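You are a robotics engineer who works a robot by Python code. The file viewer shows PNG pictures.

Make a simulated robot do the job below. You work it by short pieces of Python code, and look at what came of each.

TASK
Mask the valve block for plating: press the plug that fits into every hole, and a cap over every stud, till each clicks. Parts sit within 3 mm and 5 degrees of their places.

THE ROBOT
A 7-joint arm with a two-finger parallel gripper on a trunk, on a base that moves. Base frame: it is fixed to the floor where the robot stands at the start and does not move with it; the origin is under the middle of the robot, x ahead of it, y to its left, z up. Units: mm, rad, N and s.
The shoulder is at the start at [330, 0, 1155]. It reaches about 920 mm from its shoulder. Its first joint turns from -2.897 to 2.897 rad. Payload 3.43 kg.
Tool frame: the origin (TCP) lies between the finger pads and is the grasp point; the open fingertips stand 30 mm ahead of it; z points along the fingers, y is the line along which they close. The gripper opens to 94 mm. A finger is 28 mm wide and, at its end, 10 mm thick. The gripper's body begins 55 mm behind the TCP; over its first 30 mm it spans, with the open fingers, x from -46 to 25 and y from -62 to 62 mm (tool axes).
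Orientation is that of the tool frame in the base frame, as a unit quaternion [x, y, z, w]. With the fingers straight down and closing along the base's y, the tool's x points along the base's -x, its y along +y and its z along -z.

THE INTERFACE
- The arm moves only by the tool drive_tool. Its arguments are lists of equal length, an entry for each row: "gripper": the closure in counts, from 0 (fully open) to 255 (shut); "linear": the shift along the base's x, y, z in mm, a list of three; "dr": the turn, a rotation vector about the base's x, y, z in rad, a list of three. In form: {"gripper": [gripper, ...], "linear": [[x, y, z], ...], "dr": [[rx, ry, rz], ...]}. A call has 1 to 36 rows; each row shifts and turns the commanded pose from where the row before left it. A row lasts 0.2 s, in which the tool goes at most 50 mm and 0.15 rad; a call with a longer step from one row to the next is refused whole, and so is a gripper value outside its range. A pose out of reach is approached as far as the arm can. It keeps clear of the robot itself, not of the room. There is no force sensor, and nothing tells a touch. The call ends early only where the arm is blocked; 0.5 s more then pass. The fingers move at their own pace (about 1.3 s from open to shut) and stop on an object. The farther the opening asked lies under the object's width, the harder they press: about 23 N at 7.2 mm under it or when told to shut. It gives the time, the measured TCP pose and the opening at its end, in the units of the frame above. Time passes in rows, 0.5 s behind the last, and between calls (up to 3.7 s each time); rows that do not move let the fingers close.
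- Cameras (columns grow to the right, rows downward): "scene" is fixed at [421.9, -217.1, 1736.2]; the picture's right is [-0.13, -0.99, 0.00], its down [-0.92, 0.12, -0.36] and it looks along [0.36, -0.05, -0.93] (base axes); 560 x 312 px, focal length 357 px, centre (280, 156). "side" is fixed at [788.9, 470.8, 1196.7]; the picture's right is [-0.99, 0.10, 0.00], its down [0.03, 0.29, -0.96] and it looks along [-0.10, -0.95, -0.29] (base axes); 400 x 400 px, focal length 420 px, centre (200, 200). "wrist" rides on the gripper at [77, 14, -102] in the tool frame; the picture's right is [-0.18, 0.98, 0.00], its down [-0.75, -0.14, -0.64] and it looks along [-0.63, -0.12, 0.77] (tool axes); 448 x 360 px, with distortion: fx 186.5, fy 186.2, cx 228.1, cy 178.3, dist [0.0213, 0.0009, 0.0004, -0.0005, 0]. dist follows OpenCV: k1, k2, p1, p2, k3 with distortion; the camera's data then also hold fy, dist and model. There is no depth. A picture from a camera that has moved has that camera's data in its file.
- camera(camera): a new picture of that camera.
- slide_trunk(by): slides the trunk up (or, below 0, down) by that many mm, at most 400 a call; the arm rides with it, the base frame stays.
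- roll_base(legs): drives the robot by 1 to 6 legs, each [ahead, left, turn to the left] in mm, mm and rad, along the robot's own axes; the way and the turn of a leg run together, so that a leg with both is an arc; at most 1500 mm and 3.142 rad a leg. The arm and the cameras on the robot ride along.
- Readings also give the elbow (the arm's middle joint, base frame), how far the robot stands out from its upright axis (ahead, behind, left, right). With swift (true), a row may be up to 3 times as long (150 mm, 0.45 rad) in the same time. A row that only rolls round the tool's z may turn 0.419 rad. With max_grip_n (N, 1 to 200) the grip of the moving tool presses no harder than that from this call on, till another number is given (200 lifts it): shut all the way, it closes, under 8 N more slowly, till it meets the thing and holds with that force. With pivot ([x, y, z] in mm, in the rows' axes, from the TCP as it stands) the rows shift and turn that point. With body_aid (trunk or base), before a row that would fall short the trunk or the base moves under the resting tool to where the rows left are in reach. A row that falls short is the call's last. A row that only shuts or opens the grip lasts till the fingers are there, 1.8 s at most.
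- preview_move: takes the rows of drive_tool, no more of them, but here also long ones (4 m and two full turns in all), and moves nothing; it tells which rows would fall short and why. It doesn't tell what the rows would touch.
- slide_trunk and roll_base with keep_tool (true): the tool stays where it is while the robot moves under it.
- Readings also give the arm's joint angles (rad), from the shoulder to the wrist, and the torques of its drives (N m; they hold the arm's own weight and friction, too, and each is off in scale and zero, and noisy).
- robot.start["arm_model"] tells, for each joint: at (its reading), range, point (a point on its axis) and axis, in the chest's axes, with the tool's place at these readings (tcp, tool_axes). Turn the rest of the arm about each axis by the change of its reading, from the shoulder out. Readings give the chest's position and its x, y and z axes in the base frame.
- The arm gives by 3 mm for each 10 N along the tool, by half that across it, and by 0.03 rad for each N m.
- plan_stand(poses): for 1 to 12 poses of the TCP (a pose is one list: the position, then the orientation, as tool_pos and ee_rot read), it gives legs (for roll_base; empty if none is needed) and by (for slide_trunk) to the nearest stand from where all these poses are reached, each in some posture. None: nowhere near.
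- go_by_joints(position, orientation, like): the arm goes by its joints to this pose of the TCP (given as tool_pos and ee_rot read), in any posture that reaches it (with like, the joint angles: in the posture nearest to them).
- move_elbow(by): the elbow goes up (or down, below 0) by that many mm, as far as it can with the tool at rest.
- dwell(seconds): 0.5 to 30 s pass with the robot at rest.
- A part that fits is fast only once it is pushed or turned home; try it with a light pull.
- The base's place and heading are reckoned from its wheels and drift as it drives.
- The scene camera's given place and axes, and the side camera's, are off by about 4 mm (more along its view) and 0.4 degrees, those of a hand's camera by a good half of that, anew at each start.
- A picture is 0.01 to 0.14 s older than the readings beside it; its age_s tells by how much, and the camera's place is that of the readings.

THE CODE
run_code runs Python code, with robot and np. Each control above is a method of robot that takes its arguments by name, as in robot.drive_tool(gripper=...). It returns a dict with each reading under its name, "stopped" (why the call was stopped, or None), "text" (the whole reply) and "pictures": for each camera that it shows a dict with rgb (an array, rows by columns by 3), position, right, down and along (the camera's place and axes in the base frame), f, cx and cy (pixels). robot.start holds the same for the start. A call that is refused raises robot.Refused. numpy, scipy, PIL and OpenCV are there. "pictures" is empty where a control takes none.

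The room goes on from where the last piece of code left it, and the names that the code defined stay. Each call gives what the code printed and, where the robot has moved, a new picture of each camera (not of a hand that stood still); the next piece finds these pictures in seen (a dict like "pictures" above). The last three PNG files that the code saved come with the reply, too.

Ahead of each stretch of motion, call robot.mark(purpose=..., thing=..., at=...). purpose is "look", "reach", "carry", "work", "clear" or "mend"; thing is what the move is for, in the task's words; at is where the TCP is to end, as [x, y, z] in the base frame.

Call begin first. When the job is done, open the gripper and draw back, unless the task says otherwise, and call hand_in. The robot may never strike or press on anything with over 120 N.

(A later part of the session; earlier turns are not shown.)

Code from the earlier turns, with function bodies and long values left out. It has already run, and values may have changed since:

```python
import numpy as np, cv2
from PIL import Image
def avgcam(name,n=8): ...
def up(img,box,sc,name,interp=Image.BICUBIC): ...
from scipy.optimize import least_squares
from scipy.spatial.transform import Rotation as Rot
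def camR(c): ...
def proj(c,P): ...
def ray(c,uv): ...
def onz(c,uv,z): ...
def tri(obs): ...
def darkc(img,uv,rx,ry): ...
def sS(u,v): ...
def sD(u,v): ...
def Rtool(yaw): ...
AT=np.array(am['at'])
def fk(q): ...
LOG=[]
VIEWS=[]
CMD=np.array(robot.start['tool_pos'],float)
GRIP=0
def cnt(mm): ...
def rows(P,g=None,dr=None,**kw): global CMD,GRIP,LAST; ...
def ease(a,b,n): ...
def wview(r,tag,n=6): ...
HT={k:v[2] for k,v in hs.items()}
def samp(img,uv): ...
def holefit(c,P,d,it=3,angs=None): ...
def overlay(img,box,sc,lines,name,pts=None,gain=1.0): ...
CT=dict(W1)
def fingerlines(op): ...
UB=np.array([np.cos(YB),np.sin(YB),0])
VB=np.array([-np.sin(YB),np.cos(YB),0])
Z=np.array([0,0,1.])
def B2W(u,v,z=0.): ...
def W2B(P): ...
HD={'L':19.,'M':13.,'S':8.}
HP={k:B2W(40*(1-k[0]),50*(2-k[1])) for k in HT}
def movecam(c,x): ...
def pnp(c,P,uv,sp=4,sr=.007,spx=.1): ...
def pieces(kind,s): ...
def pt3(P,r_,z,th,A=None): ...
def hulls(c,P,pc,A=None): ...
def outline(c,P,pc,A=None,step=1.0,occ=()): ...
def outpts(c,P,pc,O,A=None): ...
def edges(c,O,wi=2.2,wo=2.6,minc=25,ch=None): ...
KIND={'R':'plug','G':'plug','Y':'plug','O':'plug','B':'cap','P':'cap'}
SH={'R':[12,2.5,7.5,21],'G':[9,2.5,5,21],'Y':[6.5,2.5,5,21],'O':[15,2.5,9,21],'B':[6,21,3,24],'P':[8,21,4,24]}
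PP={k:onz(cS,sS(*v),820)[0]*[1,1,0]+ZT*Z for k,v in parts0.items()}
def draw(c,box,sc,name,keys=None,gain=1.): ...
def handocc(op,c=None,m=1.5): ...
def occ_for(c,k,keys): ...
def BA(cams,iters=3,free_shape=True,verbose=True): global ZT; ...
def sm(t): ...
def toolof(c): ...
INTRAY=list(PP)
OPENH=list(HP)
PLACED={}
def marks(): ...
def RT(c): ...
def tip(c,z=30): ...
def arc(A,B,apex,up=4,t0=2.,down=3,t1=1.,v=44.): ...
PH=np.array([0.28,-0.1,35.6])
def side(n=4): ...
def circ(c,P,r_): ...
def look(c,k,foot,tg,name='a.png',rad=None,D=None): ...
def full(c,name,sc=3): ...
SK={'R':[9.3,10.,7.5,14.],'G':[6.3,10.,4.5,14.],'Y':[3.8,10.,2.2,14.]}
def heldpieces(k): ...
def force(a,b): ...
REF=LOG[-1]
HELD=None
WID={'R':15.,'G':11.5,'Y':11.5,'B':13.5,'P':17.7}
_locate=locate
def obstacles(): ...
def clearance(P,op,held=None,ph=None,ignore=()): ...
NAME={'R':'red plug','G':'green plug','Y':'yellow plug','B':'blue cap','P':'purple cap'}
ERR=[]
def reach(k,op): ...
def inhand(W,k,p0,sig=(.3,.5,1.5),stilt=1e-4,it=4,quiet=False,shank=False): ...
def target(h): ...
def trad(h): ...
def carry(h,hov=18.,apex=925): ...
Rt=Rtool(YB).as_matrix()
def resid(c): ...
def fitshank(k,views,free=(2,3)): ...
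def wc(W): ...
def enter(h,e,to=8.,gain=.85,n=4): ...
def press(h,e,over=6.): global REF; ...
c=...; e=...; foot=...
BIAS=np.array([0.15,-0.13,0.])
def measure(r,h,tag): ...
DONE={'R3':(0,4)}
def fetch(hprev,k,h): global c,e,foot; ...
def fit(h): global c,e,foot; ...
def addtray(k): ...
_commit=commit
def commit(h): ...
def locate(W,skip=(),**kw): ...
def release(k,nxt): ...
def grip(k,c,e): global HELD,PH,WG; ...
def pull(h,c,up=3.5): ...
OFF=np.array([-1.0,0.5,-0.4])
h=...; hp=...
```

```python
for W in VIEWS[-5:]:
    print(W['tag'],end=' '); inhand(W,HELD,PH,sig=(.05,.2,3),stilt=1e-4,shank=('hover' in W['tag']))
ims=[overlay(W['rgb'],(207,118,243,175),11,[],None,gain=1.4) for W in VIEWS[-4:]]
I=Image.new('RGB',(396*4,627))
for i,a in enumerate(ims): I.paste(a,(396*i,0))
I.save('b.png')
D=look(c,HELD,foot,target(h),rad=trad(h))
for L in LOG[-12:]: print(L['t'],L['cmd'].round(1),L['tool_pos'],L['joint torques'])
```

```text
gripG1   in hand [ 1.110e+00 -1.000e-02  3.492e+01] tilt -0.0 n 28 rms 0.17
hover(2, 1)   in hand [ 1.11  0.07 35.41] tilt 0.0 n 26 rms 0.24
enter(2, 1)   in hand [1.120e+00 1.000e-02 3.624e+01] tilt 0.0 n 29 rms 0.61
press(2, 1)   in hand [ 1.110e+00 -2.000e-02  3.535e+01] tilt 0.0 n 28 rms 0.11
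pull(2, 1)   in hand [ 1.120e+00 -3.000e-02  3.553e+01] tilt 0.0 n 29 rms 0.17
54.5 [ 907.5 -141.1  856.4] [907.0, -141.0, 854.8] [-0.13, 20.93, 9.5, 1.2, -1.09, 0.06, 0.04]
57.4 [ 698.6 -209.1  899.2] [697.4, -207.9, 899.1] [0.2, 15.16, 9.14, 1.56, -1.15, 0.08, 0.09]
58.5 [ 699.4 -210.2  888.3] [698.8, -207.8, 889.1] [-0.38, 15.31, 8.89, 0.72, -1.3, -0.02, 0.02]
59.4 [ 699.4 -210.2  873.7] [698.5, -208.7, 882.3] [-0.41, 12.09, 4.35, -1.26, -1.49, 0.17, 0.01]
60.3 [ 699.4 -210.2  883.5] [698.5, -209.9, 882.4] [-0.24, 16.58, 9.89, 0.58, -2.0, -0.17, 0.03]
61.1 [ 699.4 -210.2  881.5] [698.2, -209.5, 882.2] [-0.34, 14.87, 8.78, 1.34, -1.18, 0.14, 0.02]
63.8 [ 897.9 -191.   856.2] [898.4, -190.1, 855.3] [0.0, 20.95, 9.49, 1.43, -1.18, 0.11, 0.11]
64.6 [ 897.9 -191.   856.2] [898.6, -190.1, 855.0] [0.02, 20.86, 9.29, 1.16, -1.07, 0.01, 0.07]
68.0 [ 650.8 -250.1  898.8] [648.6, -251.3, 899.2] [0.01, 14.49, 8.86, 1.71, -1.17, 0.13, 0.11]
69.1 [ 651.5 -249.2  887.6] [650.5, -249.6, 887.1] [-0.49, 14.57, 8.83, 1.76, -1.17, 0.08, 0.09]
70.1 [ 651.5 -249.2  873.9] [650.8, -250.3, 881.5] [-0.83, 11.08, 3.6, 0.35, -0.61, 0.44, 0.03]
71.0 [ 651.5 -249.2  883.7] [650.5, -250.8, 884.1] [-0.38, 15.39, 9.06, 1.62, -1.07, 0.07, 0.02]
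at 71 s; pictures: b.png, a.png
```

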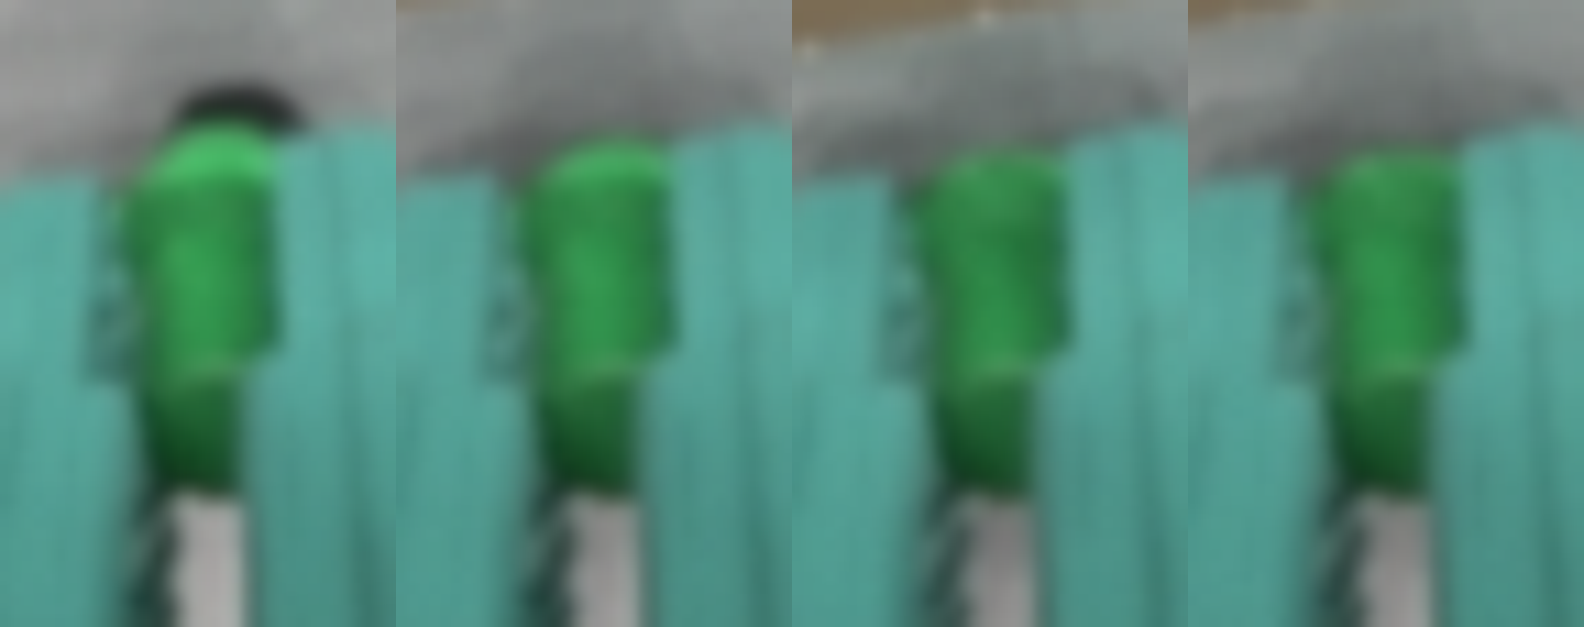

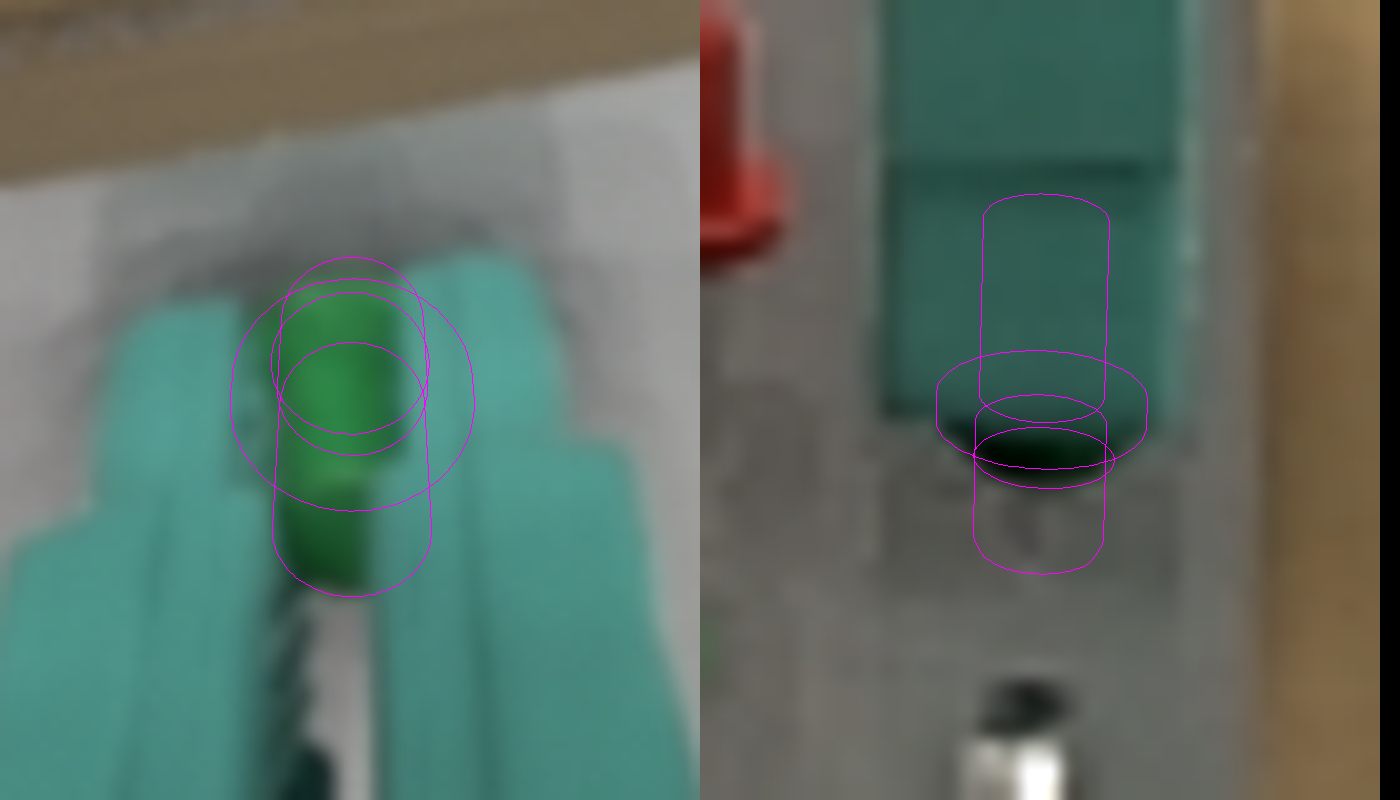

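```python
np.set_printoptions(suppress=True,linewidth=200)
def wrench(L,dt):
    J=fk(np.array(L['joint angles']))[2]
    return np.linalg.lstsq(np.vstack([J.T,np.c_[np.zeros((3,3)),np.eye(3)*.3]]),np.r_[dt,0,0,0],rcond=None)[0]
# gravity model from the free states
def greg(q):
    tcp,R,J,pts=fk(q); Rr=np.eye(3); Rs=[]
    for i in range(7):
        Rr=Rot.from_rotvec(J[3:,i]*(q[i]-AT[i])).as_matrix()@Rr; Rs.append(Rr)
    Y=np.zeros((7,28))
    for l in range(7):
        for j in range(l+1):
            a=J[3:,j]; Y[j,4*l]=np.cross((pts[l]-pts[j])/1000,Z)@a
            for m in range(3): Y[j,4*l+1+m]=np.cross(Rs[l][:,m],Z)@a*.1
    return Y
byq={tuple(W['q'].round(3))+tuple(W['cmd'].round(2)):W for W in VIEWS if 'q' in W}
rec=[]
for L in LOG:
    W=byq.get(tuple(np.array(L['joint angles']).round(3))+tuple(L['cmd'].round(2)))
    rec.append((L,W['tag'] if W else 'other'))
free=[L for L,t in rec if not(t.startswith('press') or t.startswith('pull'))]
Yf=np.array([greg(np.array(L['joint angles'])) for L in free]); Tf=np.array([L['joint torques'] for L in free])
GC=[]
for j in range(7):
    A=np.c_[Yf[:,j,:],np.ones(len(free))*3]; GC.append(np.linalg.solve(A.T@A+1e-3*np.eye(29),A.T@Tf[:,j]))
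    print(j,'sd',np.std(A@GC[-1]-Tf[:,j]).round(2),end='; ')
print()
def excess(L):
    Y=greg(np.array(L['joint angles'])); return np.array(L['joint torques'])-np.array([np.r_[Y[j],3]@GC[j] for j in range(7)])
ed={tuple(q.round(3))+(t,):d for q,d,t in ERR}
for L,t in rec:
    d=[v for k_,v in ed.items() if k_[:7]==tuple(np.array(L['joint angles']).round(3)) and (t.startswith(k_[7]) or (k_[7]=='reach' and t.startswith('at')))]
    print(L['t'],t.ljust(12),excess(L).round(1),'F',wrench(L,excess(L))[:3].round(1),'err',d[0].round(1) if d else '')
```

```text
0 sd 0.49; 1 sd 0.35; 2 sd 0.15; 3 sd 0.24; 4 sd 0.07; 5 sd 0.18; 6 sd 0.04; 
2.4 overblock    [ 0.6 -0.1  0.   0.1 -0.1  0.1 -0. ] F [-1.8 -0.2 -0.2] err 
4.6 hoverR3      [ 0.8  0.1 -0.2 -0.1 -0.1  0.   0. ] F [-1.7 -0.4 -0. ] err 
6.0 atR3         [ 0.   0.4  0.1  0.2  0.  -0.   0. ] F [-1.   0.5  0.9] err 
7.0 gripR3       [-0.1 -0.2 -0.1  0.2  0.  -0.  -0. ] F [-0.9  0.5 -0.1] err 
9.9 hover04      [-0.7 -0.2  0.1 -0.2  0.  -0.  -0. ] F [ 2.5 -0.8 -0.2] err 
11.0 mouth04      [ 0.   0.8  0.3 -0.5  0.1 -0.1 -0. ] F [ 1.2 -1.6  1.4] err 
11.7 mouth04b     [ 0.1 -0.5  0.   0.2 -0.1  0.1 -0. ] F [-0.7  0.6 -0.7] err 
13.1 in04         [ 0.9 -0.3 -0.5 -0.3 -0.1 -0.2 -0. ] F [-1.5 -0.7 -1. ] err 
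13.8 press04      [ 1.1 -5.5 -5.4 -1.1  0.6 -0.1 -0.1] F [ -0.2  -2.8 -14.8] err 
14.6 pull04       [ 1.3  2.6  2.  -1.  -0.9 -0.3  0. ] F [-0.7 -2.5  5.1] err 
16.1 other        [ 0.2 -0.3  0.  -0.3  0.  -0.  -0. ] F [ 0.3 -0.9 -0.4] err 
19.6 atR2         [0.5 0.2 0.1 0.3 0.  0.  0.1] F [-3.1  0.5  0.9] err [-0.9  0.2 -2.4]
20.5 gripR2       [ 0.  -0.1  0.2 -0.1  0.  -0.   0. ] F [ 0.3 -0.1 -0. ] err [-0.7  0.1 -2.7]
24.0 hover(2, 3)  [ 0.1  0.5  0.  -0.  -0.1 -0.   0. ] F [-0.2 -0.   0.7] err [-0.7  1.5 -0.8]
25.1 enter(2, 3)  [-0.1  0.  -0.  -0.2 -0.1 -0.1  0. ] F [ 0.7 -0.4 -0.2] err [-0.7  1.  -0.9]
26.0 press(2, 3)  [-0.2 -3.4 -4.5 -1.2  0.3  0.3 -0. ] F [  2.4  -2.2 -14.3] err [-0.6  1.2  5.2]
26.6 pull(2, 3)   [ 0.3  1.6  1.7  0.6  0.  -0.2  0. ] F [-1.9  1.3  6.5] err [-0.5  1.2 -2.5]
27.6 other        [-0.2  0.3 -0.1  0.2  0.1 -0.1  0. ] F [-0.   0.7  0.6] err 
31.5 atR1         [-0.2 -0.3  0.  -0.2 -0.   0.  -0. ] F [ 1.7 -0.3 -0.8] err [-0.9  0.3 -0.3]
32.2 gripR1       [-0.2 -0.  -0.1 -0.1  0.  -0.   0. ] F [ 0.8  0.  -0.1] err [-0.3  0.8 -0.1]
35.5 hover(1, 2)  [-0.1  0.1 -0.   0.1 -0.1  0.1  0. ] F [0.1 0.2 0. ] err [-2.1  0.3  0.1]
36.6 enter(1, 2)  [-1.9 -0.7 -0.2  0.1  0.   0.9  0. ] F [ 4.8  1.2 -2.7] err [-1.5  0.2  0.7]
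37.5 press(1, 2)  [-2.4 -5.7 -5.  -0.8  0.4  1.5 -0. ] F [  7.7   0.  -19.4] err [-1.7  0.4  6.7]
38.1 pull(1, 2)   [-0.7  0.9  2.4 -0.1 -0.3  0.7 -0. ] F [ 2.7 -0.3  4.4] err [-1.7  0.3 -2.5]
38.9 other        [ 0.1  0.5  0.2  0.4  0.1 -0.1 -0. ] F [-1.2  0.8  1.7] err 
42.5 atR0         [ 0.4 -0.3 -0.   0.4 -0.   0.   0.1] F [-3.   0.2  0. ] err [-1.3  0.4 -0.1]
43.3 gripR0       [-0.1  0.5 -0.  -0.   0.  -0.1  0. ] F [0.2 0.  0.7] err [-1.3  0.1 -0.4]
46.3 hover(0, 0)  [-0.3  0.2  0.  -0.1 -0.1  0.  -0. ] F [0.8 0.1 0.1] err [-0.6  0.8 -0.7]
47.4 enter(0, 0)  [-0.7  0.1  0.2 -0.   0.1 -0.1 -0. ] F [1.6 0.6 0.5] err [-0.6  1.1 -0.4]
48.4 press(0, 0)  [-0.7 -4.1 -4.6 -1.4  0.4  0.5 -0.1] F [  4.9  -1.  -15.7] err [-0.7  0.8  5.4]
49.0 pull(0, 0)   [ 0.2  0.6  0.7  0.5 -0.3  0.1  0. ] F [-1.7  0.6  2. ] err [-0.6  0.8 -2.5]
49.8 other        [-0.3  0.5  0.1 -0.1  0.1 -0.1 -0. ] F [0.8 0.  1.1] err 
52.9 atG0         [ 0.1  0.2 -0.  -0.3  0.1 -0.1 -0.1] F [ 0.9 -0.5  0.4] err [ 0.  -0.6  0.1]
53.6 other        [-0.4 -0.6  0.2 -0.1  0.  -0.  -0. ] F [ 1.4  0.4 -0.8] err 
54.5 gripG0       [ 0.2  0.2 -0.   0.   0.  -0.  -0. ] F [-0.5 -0.3  0.4] err [-0.7 -0.4 -0.7]
57.4 hover(1, 0)  [ 0.5 -0.   0.1  0.3 -0.  -0.   0. ] F [-2.1 -0.   0.4] err [-1.8  1.6  0.3]
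58.5 enter(1, 0)  [-0.1  0.  -0.2 -0.6 -0.2 -0.1 -0. ] F [ 1.9 -1.  -1. ] err [-1.4  1.3  0.9]
59.4 press(1, 0)  [-0.1 -3.2 -4.7 -2.8 -0.4  0.1 -0.1] F [  6.4  -3.4 -17.9] err [-1.6  1.2  6.7]
60.3 pull(1, 0)   [ 0.1  1.3  0.8 -0.9 -0.9 -0.3 -0. ] F [ 2.2 -1.7  1.4] err [-1.4  1.1 -2.8]
61.1 other        [-0.  -0.4 -0.3 -0.1 -0.1  0.  -0. ] F [ 0.4 -0.2 -1.4] err 
63.8 atG1         [ 0.3  0.   0.   0.3 -0.1  0.   0. ] F [-2.1  0.2  0.4] err [-0.1 -0.5 -0.3]
64.6 gripG1       [ 0.3 -0.1 -0.2  0.   0.1 -0.1  0. ] F [-1.1 -0.2  0. ] err [ 0.1 -0.6 -1. ]
68.0 hover(2, 1)  [ 0.3 -0.3  0.   0.3 -0.   0.   0. ] F [-1.6  0.5 -0.2] err [-1.7 -0.7  0.9]
69.1 enter(2, 1)  [-0.2 -0.3  0.   0.2 -0.  -0.   0. ] F [-0.   0.7 -0.3] err [-1.5 -0.7  0.5]
70.1 press(2, 1)  [-0.5 -3.8 -5.2 -1.3  0.5  0.3 -0. ] F [  2.9  -0.7 -17.8] err [-1.4 -0.4  6.3]
71.0 pull(2, 1)   [-0.1  0.6  0.3  0.   0.1 -0.  -0. ] F [ 0.2 -0.2  1.5] err [-1.3 -0.5  0.4]
at 71 s; pictures: none, as the robot has not moved
```

```python
def fz(L=None):
    L=L or LOG[-1]; return wrench(L,excess(L))[:3]
def press(h,e,over=6.):
    d=np.r_[0,0,-e[2]-over]; n=max(3,int(np.ceil(-d[2]/4))); t=np.arange(1,n+1)/n
    r=rows(CMD+np.outer(np.sin(t*np.pi/2),d)); print('  force',fz().round(1)); return measure(r,h,'press')
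def pull(h,c,up=2.3):
    z=c['tcp'][2]+up; d=z-CMD[2]
    r=rows([CMD+[0,0,d*.55],CMD+[0,0,d*.9],CMD+[0,0,d]]); print('  force',fz().round(1)); return measure(r,h,'pull')
robot.mark(purpose='mend',thing='green plug',at=(target(h)-Rt@PH).round(1).tolist())
P,_=ease(CMD,CMD+[0,0,16.5-e[2]],3); r=rows(P); c,foot,e=measure(r,h,'hover')
c,foot,e=enter(h,e)
assert e[2]<9.7
c,foot,e=press(h,e); zp=e[2]
c,foot,e=pull(h,c); print('rise',e[2]-zp)
```

```text
t71.8 n3 cmd[ 651.45 -249.23  896.54] meas-cmd[-0.55  0.43  0.16] rot[ 0.002  -0.0002  0.0022] open 10.6 stop None
   hover (2, 1) foot-target [ 0.66  0.32 15.79] tcp-cmd [-0.98 -0.2  -0.3 ] tilt [ 0.0011 -0.004   0.0012] n 10 rms 0.53
t73.0 n4 cmd[ 650.89 -249.5   888.75] meas-cmd[-0.39 -0.9   0.05] rot[ 0.002  -0.0002  0.0022] open 10.6 stop None
   enter (2, 1) foot-target [-0.05  0.2   8.91] tcp-cmd [-1.12 -0.05  0.6 ] tilt [ 0.0012 -0.0035  0.0014] n 10 rms 0.56
t74.0 n4 cmd[ 650.89 -249.5   873.84] meas-cmd[-0.39  0.3   5.96] rot[ 0.0018 -0.0022  0.0042] open 10.6 stop None
  force [  0.9  -0.8 -16.4]
   press (2, 1) foot-target [ 0.2   0.07 -0.24] tcp-cmd [-0.94 -0.13  6.36] tilt [-0.0003 -0.0057  0.0018] n 9 rms 0.57
t74.7 n3 cmd[ 650.89 -249.5   882.51] meas-cmd[-0.39  0.3  -2.71] rot[ 0.0018 -0.0022  0.0022] open 10.6 stop None
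  force [-7.1  2.6  9. ]
   pull (2, 1) foot-target [ 0.15  0.08 -0.22] tcp-cmd [-0.96 -0.14 -2.28] tilt [ 0.0003 -0.0048  0.0014] n 9 rms 0.54
rise 0.01659921908060369
at 75 s; pictures: scene, wrist, side
```

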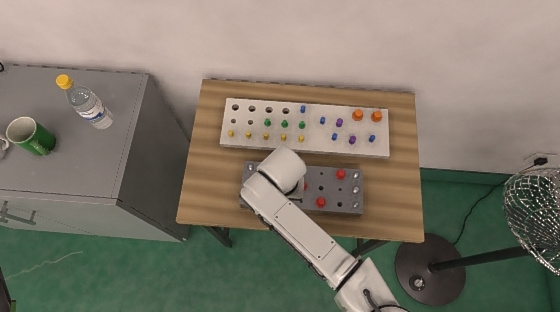

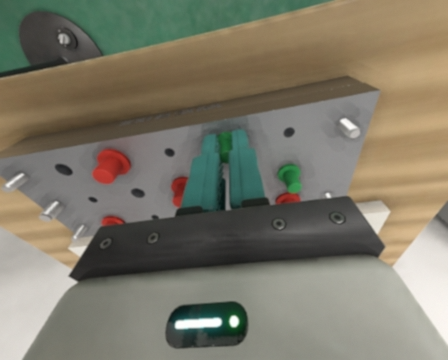

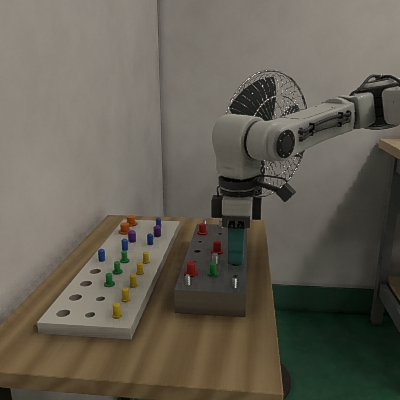

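```python
def flow(Wa,Wb):
    a=Wa['rgb'].mean(2); b=Wb['rgb'].mean(2); out=[]
    m=np.ones(a.shape,np.uint8); m[205:]=0; m[120:,170:275]=0
    pts=cv2.goodFeaturesToTrack(a.astype(np.uint8),40,.05,12,mask=m)
    b=b*(a[m>0].mean()/b[m>0].mean())
    q,st,_=cv2.calcOpticalFlowPyrLK(a.astype(np.uint8),np.clip(b,0,255).astype(np.uint8),pts,None,winSize=(15,15),maxLevel=1,criteria=(3,50,1e-4))
    d=(q-pts)[:,0]; return np.median(d,0).round(3),np.median(np.linalg.norm(d,axis=1)).round(3)
for i,W in enumerate(VIEWS[:-1]):
    if W['tag'].startswith('press') and VIEWS[i+1]['tag'].startswith('pull'): print(W['tag'],flow(W,VIEWS[i+1]))
```

```text
press04 (array([-0.048,  0.009], dtype=float32), np.float32(0.086))
press(2, 3) (array([-0.013,  0.004], dtype=float32), np.float32(0.062))
press(1, 2) (array([-0.061,  0.008], dtype=float32), np.float32(0.142))
press(0, 0) (array([0.017, 0.002], dtype=float32), np.float32(0.037))
press(1, 0) (array([ 0.111, -0.318], dtype=float32), np.float32(0.342))
press(2, 1) (array([ 0.334, -2.497], dtype=float32), np.float32(3.089))
press(2, 1) (array([0.021, 0.091], dtype=float32), np.float32(0.138))
at 75 s; pictures: none, as the robot has not moved
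```

```python
def test(h,zp,up=2.3):
    global c,foot,e
    c,foot,e=pull(h,c,up)
    for i in range(3):
        if e[2]-zp>0.5: print('== LOOSE'); return False
        if fz()[2]>3.8: print('== holds',HELD,h); return True
        r=rows([CMD+[0,0,.6]]); print('  force',fz().round(1)); c,foot,e=measure(r,h,'pull')
    print('== unclear'); return e[2]-zp<0.5 and fz()[2]>3.8
kp=commit((2,1)); op=release(kp,'G0')
k='G0';h=(1,0); g=PLACED[k]+[0,0,35.5]
robot.mark(purpose='reach',thing='green plug',at=g.round(1).tolist())
P=arc(CMD,g-OFF,904,up=3,t0=2.,down=3,t1=2.); cl=clearance(P,op); print(cl,P.round(0).tolist()); assert cl[0][0]>1.5
r=rows(P); W=wview(r,'atG0b',4); c=locate(W,skip=[k]); e=tip(c,35.5)-PLACED[k]; print(e.round(2))
assert np.abs(e).max()<3
Pn=CMD-e*[.8,.8,0]
r=rows([Pn,Pn],[GRIP,255]) if np.hypot(e[0],e[1])>.8 else rows([CMD],255)
W=wview(r,'gripG0b',4); c=locate(W,skip=[k]); PH=RT(c).T@(PLACED[k]+BIAS-c['tcp']); print(PH.round(2),fz().round(1)); HELD=k
robot.mark(purpose='work',thing='green plug',at=g.round(1).tolist())
def pull(h,c,up=2.3):
    z=c['tcp'][2]+up; d=z-CMD[2]
    r=rows([CMD+[0,0,d*.55],CMD+[0,0,d*.9],CMD+[0,0,d]] if d>5 else [CMD+[0,0,d*.6],CMD+[0,0,d]]); print('  force',fz().round(1)); return measure(r,h,'pull')
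ok=test(h,0.)
```

```text
t75.6 n2 cmd[ 650.89 -249.5   881.02] meas-cmd[ 0.21 -1.1   0.68] rot[ 0.0018 -0.0022  0.0022] open 26.8 stop None
((np.float64(2.7), 'G1'), np.float64(5.1)) [[651.0, -250.0, 887.0], [651.0, -250.0, 898.0], [663.0, -239.0, 904.0], [687.0, -219.0, 904.0], [699.0, -209.0, 898.0], [699.0, -209.0, 887.0], [699.0, -209.0, 881.0]]
t77.3 n7 cmd[ 699.37 -209.45  881.4 ] meas-cmd[ 0.53 -0.75 -0.6 ] rot[0.0002 0.002  0.0022] open 26.8 stop None
  atG0b: tcp(B)[ 0.21 99.34 35.69] -cmd[-0.94 -0.19 -0.21] tilt[-0.     -0.0013  0.0013] corr[-1.2 -0.2  0.5][-0.0004 -0.0023  0.0012] n11 rms0.79
[ 0.11 -0.69  0.19]
t78.3 n1 cmd[ 699.37 -209.45  881.4 ] meas-cmd[ 0.23 -0.55 -0.9 ] rot[ 0.002  -0.0002  0.0022] open 10.9 stop None
  gripG0b: tcp(B)[ 0.02 99.57 34.97] -cmd[-1.07  0.07 -0.93] tilt[ 0.0007 -0.0015  0.0015] corr[-1.1 -0.1  0.1][-0.0003 -0.0022  0.0013] n11 rms0.82
[-0.11  0.3  34.97] [-0.1 -0.8  0.1]
t79.0 n2 cmd[ 699.37 -209.45  882.77] meas-cmd[-0.27 -0.05  0.13] rot[0.0022 0.0018 0.0022] open 10.9 stop None
  force [-0.6 -0.1  2.1]
   pull (1, 0) foot-target [0.11 0.02 0.78] tcp-cmd [-0.95  0.1  -1.52] tilt [ 0.0006 -0.0011  0.0012] n 11 rms 0.74
== LOOSE
at 79 s; pictures: scene, wrist, side
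```

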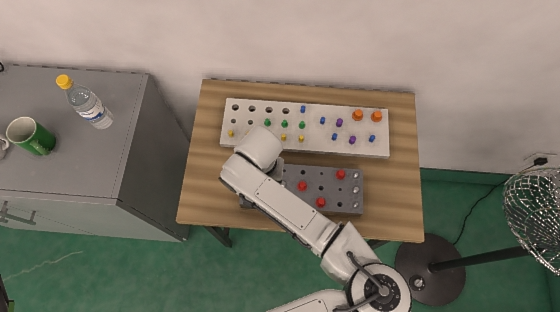

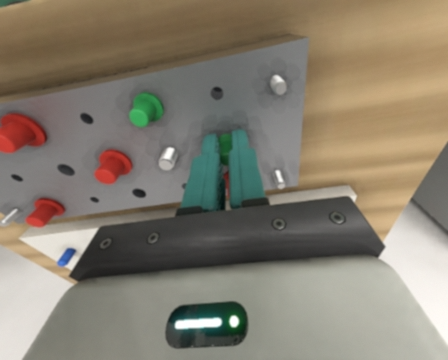

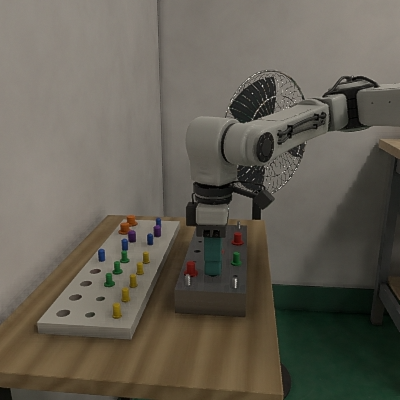

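```python
robot.mark(purpose='mend',thing='green plug',at=(target(h)-Rt@PH).round(1).tolist())
r=rows([CMD+[0,0,2.]]); print('  force',fz().round(1)); c,foot,e=measure(r,h,'pull')
if e[2]>1.6:
    x,m=inhand(VIEWS[-1],HELD,PH,sig=(.05,.2,3))
    P,_=ease(CMD,CMD+[0,0,16.5-e[2]],3); r=rows(P); c,foot,e=measure(r,h,'hover')
    c,foot,e=enter(h,e)
    assert e[2]<9.7
    c,foot,e=press(h,e,9.); zp=e[2]
    inhand(VIEWS[-1],HELD,PH,sig=(.05,.2,3))
    ok=test(h,zp)
```

```text
t79.5 n1 cmd[ 699.37 -209.45  884.77] meas-cmd[-0.07 -0.25 -1.37] rot[ 0.002  -0.0002  0.0042] open 10.9 stop None
  force [-0.7 -2.3  3.2]
   pull (1, 0) foot-target [0.03 0.02 3.06] tcp-cmd [-1.07 -0.02 -1.24] tilt [ 0.0038 -0.0024  0.0018] n 11 rms 0.76
  in hand [-0.1   0.23 34.32] tilt 0.0 n 28 rms 0.21
t80.6 n3 cmd[ 699.37 -209.45  898.21] meas-cmd[-1.17 -0.75 -0.31] rot[ 0.002  -0.0002  0.0022] open 10.9 stop None
   hover (1, 0) foot-target [ 0.18 -0.86 17.48] tcp-cmd [-0.93 -0.71 -0.26] tilt [-0.0013 -0.0024  0.0009] n 11 rms 0.7
t81.7 n4 cmd[ 699.22 -208.72  888.74] meas-cmd[0.08 0.32 1.86] rot[ 0.002  -0.0002  0.0022] open 10.9 stop None
   enter (1, 0) foot-target [-0.21  0.49  8.69] tcp-cmd [-1.19 -0.1   0.43] tilt [-0.0013 -0.0031  0.0013] n 11 rms 0.8
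t82.8 n5 cmd[ 699.22 -208.72  871.04] meas-cmd[-0.22 -1.18  8.06] rot[ 0.0018 -0.0022  0.0022] open 10.9 stop None
  force [  1.2  -0.  -21.7]
   press (1, 0) foot-target [-0.02  0.3  -1.18] tcp-cmd [-1.04 -0.28  8.25] tilt [-0.0015 -0.0045  0.0016] n 11 rms 0.78
  in hand [-0.1   0.2  34.35] tilt 0.0 n 28 rms 0.2
t83.6 n3 cmd[ 699.22 -208.72  881.59] meas-cmd[-0.12 -1.18 -2.49] rot[ 0.002  -0.0002  0.0022] open 10.9 stop None
  force [0.7 1.3 3.3]
   pull (1, 0) foot-target [-0.01  0.31 -1.14] tcp-cmd [-1.02 -0.3  -2.26] tilt [-0.0006 -0.004   0.0013] n 11 rms 0.77
t84.2 n1 cmd[ 699.22 -208.72  882.19] meas-cmd[-1.22  0.22  0.81] rot[0.     0.     0.0022] open 10.9 stop None
  force [0.2 2.5 1.9]
   pull (1, 0) foot-target [0.08 0.48 0.63] tcp-cmd [-0.85 -0.06 -1.09] tilt [-0.0027 -0.0016  0.0011] n 11 rms 0.78
== LOOSE
at 84 s; pictures: scene, wrist, side
```

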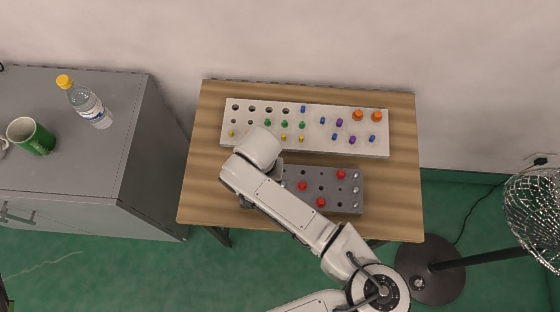

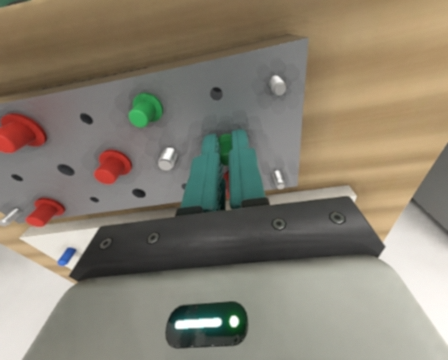

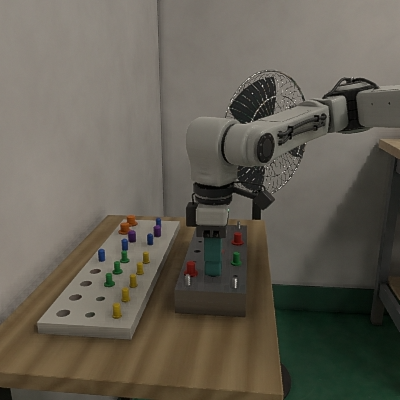

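```python
PH=np.array([-0.1,0.1,33.95])
import io,contextlib
def quiet(f,*a,**k):
    with contextlib.redirect_stdout(io.StringIO()): return f(*a,**k)
c,foot,e=measure(LAST,h,'pull')
P,_=ease(CMD,CMD+[0,0,16.5-e[2]],3); r=rows(P); c,foot,e=measure(r,h,'hover')
c,foot,e=enter(h,e,to=8.)
assert e[2]<9.7
z0=target(h)[2]+PH[2]
TR=[]
def step(dz):
    global c,foot,e
    r=quiet(rows,[CMD+[0,0,dz]]); c,foot,e=quiet(measure,r,h,'step'); F=fz()
    TR.append((CMD[2]-z0,e[2],F[2])); print('cmd',round(CMD[2]-z0,2),'foot',e.round(2),'F',F.round(1),'ex',excess(LOG[-1]).round(1))
for i in range(12): step(-1.25)
```

```text
pull (1, 0) foot-target [0.02 0.29 1.65] tcp-cmd [-0.85 -0.05 -1.09] tilt [-0.0027 -0.0016  0.0012] n 11 rms 0.79
t85.2 n3 cmd[ 699.22 -208.72  897.04] meas-cmd[0.48 0.02 0.26] rot[0.0022 0.0018 0.0022] open 10.9 stop None
   hover (1, 0) foot-target [ 0.52  0.28 17.05] tcp-cmd [-0.4  -0.16 -0.54] tilt [ 0.0003 -0.0029  0.0015] n 11 rms 0.78
t86.2 n4 cmd[ 698.78 -208.96  887.99] meas-cmd[-0.98 -0.34 -0.29] rot[ 0.004  -0.0004  0.0002] open 10.9 stop None
   enter (1, 0) foot-target [-0.18 -0.17  8.75] tcp-cmd [-0.72 -0.45  0.21] tilt [ 0.0025 -0.0048  0.0015] n 11 rms 0.73
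cmd 7.29 foot [-0.39  0.06  8.09] F [-4.9 -0.2 -1.2] ex [ 1.1 -0.5 -1.3  0.6  0.5 -0.5 -0. ]
cmd 6.04 foot [-0.44  0.12  7.44] F [-3.1  0.1 -2.1] ex [ 0.7 -0.7 -1.5  0.4  0.6 -0.5  0. ]
cmd 4.79 foot [-0.32  0.08  4.79] F [-2.2  0.5 -0.5] ex [ 0.3 -0.1 -0.6  0.5  0.2 -0.2 -0. ]
cmd 3.54 foot [-0.32  0.1   4.78] F [-4.4  0.3 -1.5] ex [ 0.9 -0.6 -1.2  0.7  0.4 -0.3  0.1]
cmd 2.29 foot [-0.27  0.01  2.3 ] F [-0.3 -0.1 -0.2] ex [ 0.1 -0.  -0.3 -0.   0.2 -0.2 -0. ]
cmd 1.04 foot [-0.39  0.09  1.7 ] F [-3.1 -0.2 -1.7] ex [ 0.7 -0.6 -1.3  0.3  0.5 -0.4 -0. ]
cmd -0.21 foot [-0.44  0.09  1.3 ] F [-3.4  0.2 -1.6] ex [ 0.6 -0.5 -1.4  0.5  0.5 -0.5 -0. ]
cmd -1.46 foot [-0.23  0.1   0.53] F [-2.9  0.3 -2.4] ex [ 0.6 -0.8 -1.1  0.4  0.2 -0.2  0. ]
cmd -2.71 foot [-0.08  0.13 -0.15] F [-1.5 -0.3 -7. ] ex [ 0.4 -1.8 -3.  -0.2  0.9 -0.5 -0. ]
cmd -3.96 foot [-0.08  0.13 -0.14] F [-3.1 -0.1 -5.2] ex [ 0.6 -1.1 -2.8  0.2  0.9 -0.5 -0. ]
cmd -5.21 foot [-0.08  0.13 -0.16] F [ -1.1   3.2 -11.3] ex [-0.9 -3.3 -4.3  0.7  1.1 -0.   0. ]
cmd -6.46 foot [-0.08  0.14 -0.11] F [ -1.8  -0.8 -13.1] ex [ 0.7 -3.3 -5.  -0.5  1.2 -0.2 -0. ]
at 91 s; pictures: scene, wrist, side
```

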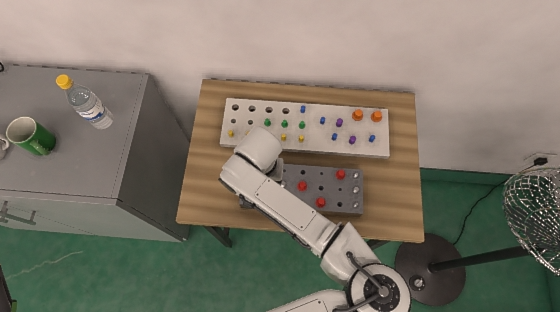

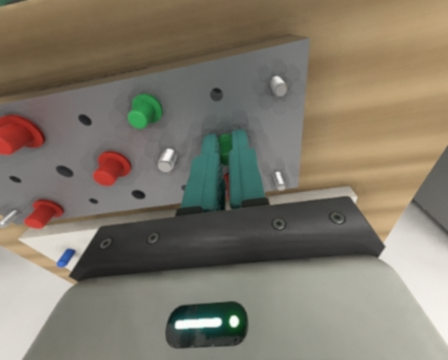

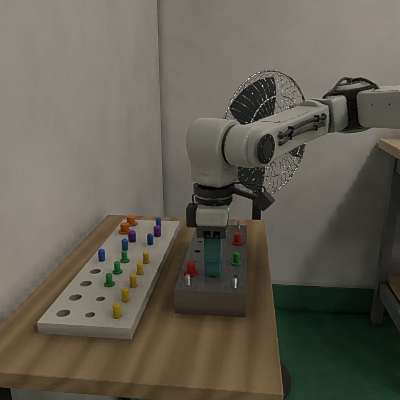

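```python
for i in range(3): step(-2.8)
inhand(VIEWS[-1],HELD,PH,sig=(.05,.2,3))
zp=e[2]
d=c['tcp'][2]+0.5-CMD[2]
r=rows([CMD+[0,0,d*.4],CMD+[0,0,d*.8],CMD+[0,0,d]]); c,foot,e=measure(r,h,'pull'); print(fz().round(1))
for i in range(8):
    if e[2]-zp>0.5 or fz()[2]>10: break
    step(.6)
```

```text
cmd -9.26 foot [-0.07  0.12 -0.14] F [  4.6  -1.  -21.7] ex [-0.7 -4.8 -6.7 -1.9  0.8  0.3 -0.1]
cmd -12.06 foot [ 0.08  0.08 -0.89] F [  0.3  -1.3 -24.9] ex [ 0.5 -5.6 -8.  -1.5  0.9  0.4  0. ]
cmd -14.86 foot [ 0.23  0.06 -1.61] F [  5.7  -1.4 -33.1] ex [ -0.7  -7.2 -10.3  -2.7   1.1   0.5  -0. ]
  in hand [-0.1   0.05 33.07] tilt 0.0 n 30 rms 0.13
t93.5 n3 cmd[ 698.78 -208.96  878.33] meas-cmd[-0.68 -0.44 -0.03] rot[-0.0002 -0.002   0.0022] open 10.8 stop None
   pull (1, 0) foot-target [ 0.22  0.09 -1.53] tcp-cmd [-0.35 -0.05 -0.42] tilt [-0.0015 -0.0056  0.0003] n 11 rms 0.76
[-4.5  0.1  3.5]
cmd -0.52 foot [ 0.23  0.08 -1.57] F [-4.1  4.   6.8] ex [-0.6  0.9  0.8  2.1  0.8 -0.4  0.1]
cmd 0.08 foot [ 0.2   0.1  -1.55] F [-5.3  3.3 10.1] ex [-0.2  1.5  1.7  2.3  0.9 -0.5 -0. ]
at 94 s; pictures: scene, wrist, side
```

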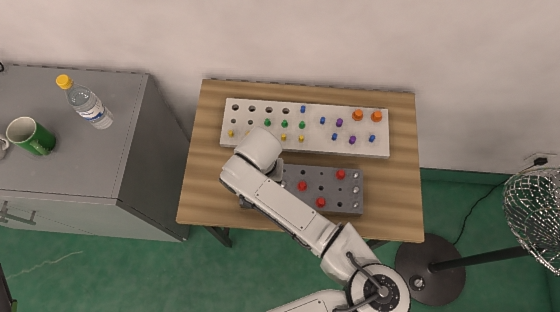

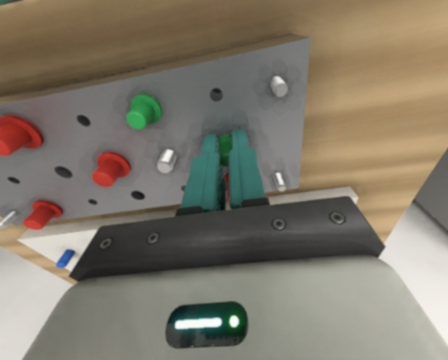

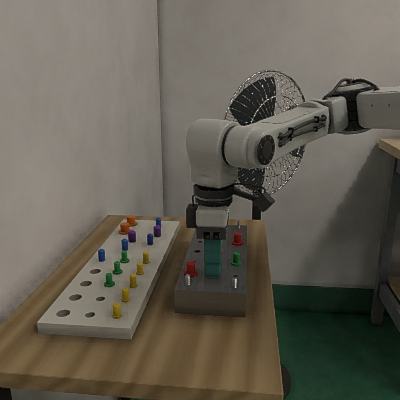

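```python
SD=np.array([.5,.35,.17,.27,.1,.2,.05])
def wrench(L,dt,full=False):
    J=fk(np.array(L['joint angles']))[2].copy()
    J[:3]+=np.cross(J[3:].T,[0,0,-.034]).T
    A=np.vstack([J.T/SD[:,None],np.c_[np.zeros((3,3)),np.eye(3)/.1]]); b=np.r_[dt/SD,0,0,0]
    x=np.linalg.lstsq(A,b,rcond=None)[0]
    return (x,np.sqrt(np.diag(np.linalg.inv(A.T@A)))[:3],np.linalg.norm(A@x-b)) if full else x
ed={(tuple(q.round(3)),t):d for q,d,t in ERR}
for W in VIEWS:
    if 'q' in W and any(W['tag'].startswith(s) for s in('press','pull','step')):
        L=[L for L in LOG if np.allclose(L['cmd'],W['cmd']) and np.allclose(L['joint angles'],W['q'])][0]
        x,sd,rs=wrench(L,excess(L),True); d=[v for (q,t),v in ed.items() if q==tuple(W['q'].round(3)) and W['tag'].startswith(t)]
        print(L['t'],W['tag'].ljust(12),'F',x[:3].round(1),'M',x[3:].round(2),'sd',sd.round(1),'res',round(rs,1),'cmdz',W['cmd'][2].round(1))
```

```text
13.8 press04      F [ -0.2  -2.1 -14.5] M [ 0.06 -0.02  0.03] sd [0.7 0.5 0.6] res 1.6 cmdz 875.0
14.6 pull04       F [-0.4 -2.5  5.2] M [ 0.   -0.01 -0.03] sd [0.7 0.5 0.6] res 1.0 cmdz 883.5
26.0 press(2, 3)  F [  2.1  -2.1 -14.4] M [0.   0.   0.03] sd [0.7 0.5 0.7] res 0.5 cmdz 873.2
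26.6 pull(2, 3)   F [-1.7  1.2  6.4] M [-0.   -0.   -0.01] sd [0.7 0.5 0.7] res 0.5 cmdz 880.9
37.5 press(1, 2)  F [  7.2   0.1 -19.5] M [0.   0.01 0.03] sd [0.7 0.5 0.7] res 0.6 cmdz 874.6
38.1 pull(1, 2)   F [2.5 0.5 4.4] M [0.08 0.   0.01] sd [0.7 0.5 0.7] res 1.8 cmdz 883.8
48.4 press(0, 0)  F [  3.7  -0.7 -15.6] M [0.04 0.03 0.07] sd [0.7 0.5 0.7] res 1.6 cmdz 875.4
49.0 pull(0, 0)   F [0.1 0.2 1.9] M [-0.06 -0.04 -0.03] sd [0.7 0.5 0.7] res 2.0 cmdz 883.3
59.4 press(1, 0)  F [  5.2  -3.7 -17.7] M [-0.01  0.02  0.04] sd [0.7 0.5 0.7] res 1.5 cmdz 873.7
60.3 pull(1, 0)   F [ 1.6 -2.5  1.3] M [-0.06 -0.    0.04] sd [0.7 0.5 0.7] res 1.6 cmdz 883.5
70.1 press(2, 1)  F [  2.8  -0.9 -17.7] M [-0.01 -0.    0.03] sd [0.7 0.5 0.7] res 0.5 cmdz 873.9
71.0 pull(2, 1)   F [-0.6 -0.   1.3] M [0.02 0.01 0.03] sd [0.7 0.5 0.7] res 1.2 cmdz 883.7
74.0 press(2, 1)  F [ -0.3  -0.6 -16. ] M [0.04 0.03 0.04] sd [0.7 0.5 0.7] res 2.1 cmdz 873.8
74.7 pull(2, 1)   F [-5.5  2.   9. ] M [-0.06 -0.04 -0.03] sd [0.7 0.5 0.7] res 2.0 cmdz 882.5
79.0 pull(1, 0)   F [-0.8 -0.3  2. ] M [-0.01 -0.   -0.  ] sd [0.7 0.5 0.7] res 0.8 cmdz 882.8
79.5 pull(1, 0)   F [-0.8 -2.2  3.1] M [0.01 0.   0.03] sd [0.7 0.5 0.7] res 0.5 cmdz 884.8
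82.8 press(1, 0)  F [  1.4  -0.  -21.8] M [-0.01 -0.01  0.04] sd [0.7 0.5 0.7] res 0.5 cmdz 871.0
83.6 pull(1, 0)   F [-0.4  1.2  3.5] M [0.01 0.03 0.02] sd [0.7 0.5 0.7] res 1.5 cmdz 881.6
84.2 pull(1, 0)   F [-0.6  2.   1.8] M [-0.03  0.01  0.  ] sd [0.7 0.5 0.7] res 1.2 cmdz 882.2
84.2 pull(1, 0)   F [-0.6  2.   1.8] M [-0.03  0.01  0.  ] sd [0.7 0.5 0.7] res 1.2 cmdz 882.2
86.7 step(1, 0)   F [-3.2  0.  -1. ] M [-0.01 -0.03  0.  ] sd [0.7 0.5 0.7] res 1.4 cmdz 886.7
87.2 step(1, 0)   F [-2.9  0.  -2. ] M [-0.   -0.   -0.03] sd [0.7 0.5 0.7] res 0.7 cmdz 885.5
87.8 step(1, 0)   F [-1.3  0.1 -0.5] M [-0.04 -0.03  0.01] sd [0.7 0.5 0.7] res 1.2 cmdz 884.2
88.1 step(1, 0)   F [-2.4  0.3 -1.4] M [-0.03 -0.04 -0.04] sd [0.7 0.5 0.7] res 1.9 cmdz 883.0
88.6 step(1, 0)   F [-0.9 -0.1 -0.2] M [0.01 0.02 0.01] sd [0.7 0.5 0.7] res 0.6 cmdz 881.7
89.1 step(1, 0)   F [-2.5  0.  -1.6] M [ 0.01 -0.01  0.  ] sd [0.7 0.5 0.7] res 0.7 cmdz 880.5
89.4 step(1, 0)   F [-2.9  0.  -1.5] M [-0.02 -0.01  0.01] sd [0.7 0.5 0.7] res 0.8 cmdz 879.2
89.9 step(1, 0)   F [-1.1  0.  -2.2] M [-0.05 -0.04 -0.03] sd [0.7 0.5 0.7] res 2.1 cmdz 878.0
90.3 step(1, 0)   F [-2.3 -0.1 -6.8] M [0.03 0.02 0.02] sd [0.7 0.5 0.7] res 1.2 cmdz 876.7
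90.6 step(1, 0)   F [-3.1 -0.1 -5.3] M [ 0. -0.  0.] sd [0.7 0.5 0.7] res 0.7 cmdz 875.5
91.0 step(1, 0)   F [ -1.2   2.1 -11.2] M [-0.08 -0.01 -0.02] sd [0.7 0.5 0.7] res 2.0 cmdz 874.2
91.4 step(1, 0)   F [ -1.6  -0.  -13. ] M [0.06 0.01 0.  ] sd [0.7 0.5 0.7] res 1.4 cmdz 873.0
91.8 step(1, 0)   F [  3.1  -1.  -21.7] M [0.02 0.03 0.04] sd [0.7 0.5 0.7] res 1.4 cmdz 870.2
92.3 step(1, 0)   F [  2.5  -1.  -25. ] M [-0.01 -0.05 -0.02] sd [0.7 0.5 0.7] res 2.0 cmdz 867.4
92.7 step(1, 0)   F [  4.8  -1.6 -33.2] M [-0.    0.02  0.03] sd [0.7 0.5 0.7] res 0.8 cmdz 864.6
93.5 pull(1, 0)   F [-4.5  0.9  3.8] M [ 0.07  0.02 -0.01] sd [0.7 0.5 0.7] res 2.1 cmdz 878.3
93.8 step(1, 0)   F [-4.9  2.9  6.7] M [-0.07  0.   -0.05] sd [0.7 0.5 0.7] res 2.1 cmdz 878.9
94.1 step(1, 0)   F [-6.  3. 10.] M [-0.01  0.01  0.  ] sd [0.7 0.5 0.7] res 0.8 cmdz 879.5
at 94 s; pictures: none, as the robot has not moved
```

```python
def release(k,nxt):
    op=max(WID[k[0]],WID[nxt[0]] if nxt else 0)+15
    robot.mark(purpose='clear',thing=NAME[k[0]],at=(c['tcp']+[0,0,30]).round(1).tolist())
    Pn=CMD.copy(); Pn[2]=c['tcp'][2]+0.3
    rows([Pn,Pn],[GRIP,cnt(op)]); return op
def regrip(k,op,gz=34.):
    global c,e,PH,HELD,h,foot,z0
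    h=DONE[k]; g=PLACED[k]+[0,0,gz]
    robot.mark(purpose='reach',thing=NAME[k[0]],at=g.round(1).tolist())
    P=arc(CMD,g-OFF,904,up=3,t0=2.,down=4,t1=2.5); cl=clearance(P,op,ignore=[]); print(cl); assert cl[0][0]>-0.6
    r=rows(P); W=wview(r,'at'+k+'b',4); c=locate(W,skip=[k]); e=tip(c,gz)-PLACED[k]; print(e.round(2))
    assert np.abs(e).max()<3
    Pn=CMD-e*[.8,.8,0]
    r=rows([Pn,Pn],[GRIP,255]) if abs(e@VB)>.8 else rows([CMD],255)
    W=wview(r,'grip'+k+'b',4); c=locate(W,skip=[k]); PH=RT(c).T@(PLACED[k]+BIAS-c['tcp']); print(PH.round(2),fz().round(1)); HELD=k
    foot=PLACED[k].copy(); e=np.zeros(3); z0=target(h)[2]+PH[2]
    robot.mark(purpose='work',thing=NAME[k[0]],at=g.round(1).tolist())
def partfit(c,k,P0,fixz=False,occ=()):
    pc=pieces(KIND[k[0]],SH[k[0]]); x=np.r_[P0,0.]
    oc=handocc(c['opening'])+list(occ)+[hh for j,P,p in marks() if j!=k and (P-c['position'])@c['along']>30 for hh,_ in hulls(c,P,p)]
    for i in range(4):
        O=outline(c,x[:3],pc,step=1.,occ=oc)
        if len(O)<20: return None
        m,ok=edges(c,O); O,m=O[ok],m[ok]
        f=least_squares(lambda x:np.r_[(((outpts(c,x[:3],pc,O)-m)*O[:,8:10]).sum(1)+x[3])/.3,(x[:3]-P0)/[.1,.1,3],x[3]/.3],x,loss='soft_l1'); x=f.x
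    return (x[:3]-P0).round(2),round(x[3],2),len(O)
for tag in('atG0b','step(1, 0)'):
    W=[W for W in VIEWS if W['tag']==tag][-1]; cc=locate(W,skip=['G0'],quiet=True)
    print(tag,[(k,partfit(cc,k,P)) for k,P in PLACED.items()])
W=[W for W in VIEWS if W['tag']=='pull(2, 1)'][-1]; cc=locate(W,skip=['G1'],quiet=True); print([(k,partfit(cc,k,P)) for k,P in PLACED.items()])
op=release('G0','R0'); regrip('R0',op)
step(c['tcp'][2]+1.5-CMD[2])
for i in range(7):
    if e[2]>0.6 or fz()[2]>8: break
    step(.7)
```

```text
atG0b [('R3', (array([-0.01,  0.01,  0.06]), np.float64(0.12), 107)), ('R2', (array([-0.01,  0.01,  0.07]), np.float64(0.17), 106)), ('R1', (array([-0.03, -0.  ,  0.11]), np.float64(0.12), 112)), ('R0', (array([0.01, 0.05, 0.13]), np.float64(0.12), 65)), ('G0', (array([-0.01, -0.13,  1.59]), np.float64(0.01), 78)), ('G1', (array([ 0.  ,  0.  , -0.14]), np.float64(0.12), 106))]
step(1, 0) [('R3', (array([-0.05,  0.01,  0.03]), np.float64(0.13), 109)), ('R2', (array([-0.02,  0.  , -0.01]), np.float64(0.14), 97)), ('R1', (array([0.02, 0.02, 0.1 ]), np.float64(0.12), 115)), ('R0', None), ('G0', None), ('G1', (array([0.01, 0.  , 0.08]), np.float64(0.08), 109))]
[('R3', None), ('R2', (array([-0.01,  0.  ,  0.08]), np.float64(0.12), 113)), ('R1', None), ('R0', None), ('G0', (array([ 0.01, -0.13,  0.67]), np.float64(0.13), 74)), ('G1', None)]
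t95.0 n2 cmd[ 698.78 -208.96  878.2 ] meas-cmd[-1.18  0.06  0.4 ] rot[-0.0022 -0.0018  0.0022] open 29.7 stop None
((np.float64(2.2), 'R0'), np.float64(2.3))
t96.9 n8 cmd[ 738.47 -217.9   879.9 ] meas-cmd[-0.47  0.5   2.2 ] rot[-0.0024 -0.0038  0.0022] open 29.7 stop None
  atR0b: tcp(B)[ 40.4  100.14  35.75] -cmd[-0.58  0.55  1.35] tilt[-0.0026 -0.0045  0.0011] corr[ 0.  -0.7 -0.8][-0.0015 -0.0029 -0.0003] n14 rms1.14
[ 0.57 -0.04  1.75]
t97.8 n1 cmd[ 738.47 -217.9   879.9 ] meas-cmd[-0.37  0.2   1.8 ] rot[-0.0024 -0.0038  0.0022] open 14.6 stop None
  gripR0b: tcp(B)[ 40.42 100.07  35.16] -cmd[-0.58  0.48  0.76] tilt[-0.0027 -0.0052  0.0009] corr[-0.2 -0.5 -1.1][-0.0015 -0.0036 -0.0004] n15 rms1.15
[ 0.44 -0.11 35.16] [-0.4  0.5  0.2]
cmd 1.5 foot [-0.01  0.01 -0.01] F [-4.3  1.2  8.1] ex [ 0.3  1.9  1.7  1.4  0.3 -0.6  0. ]
at 98 s; pictures: scene, wrist, side
```

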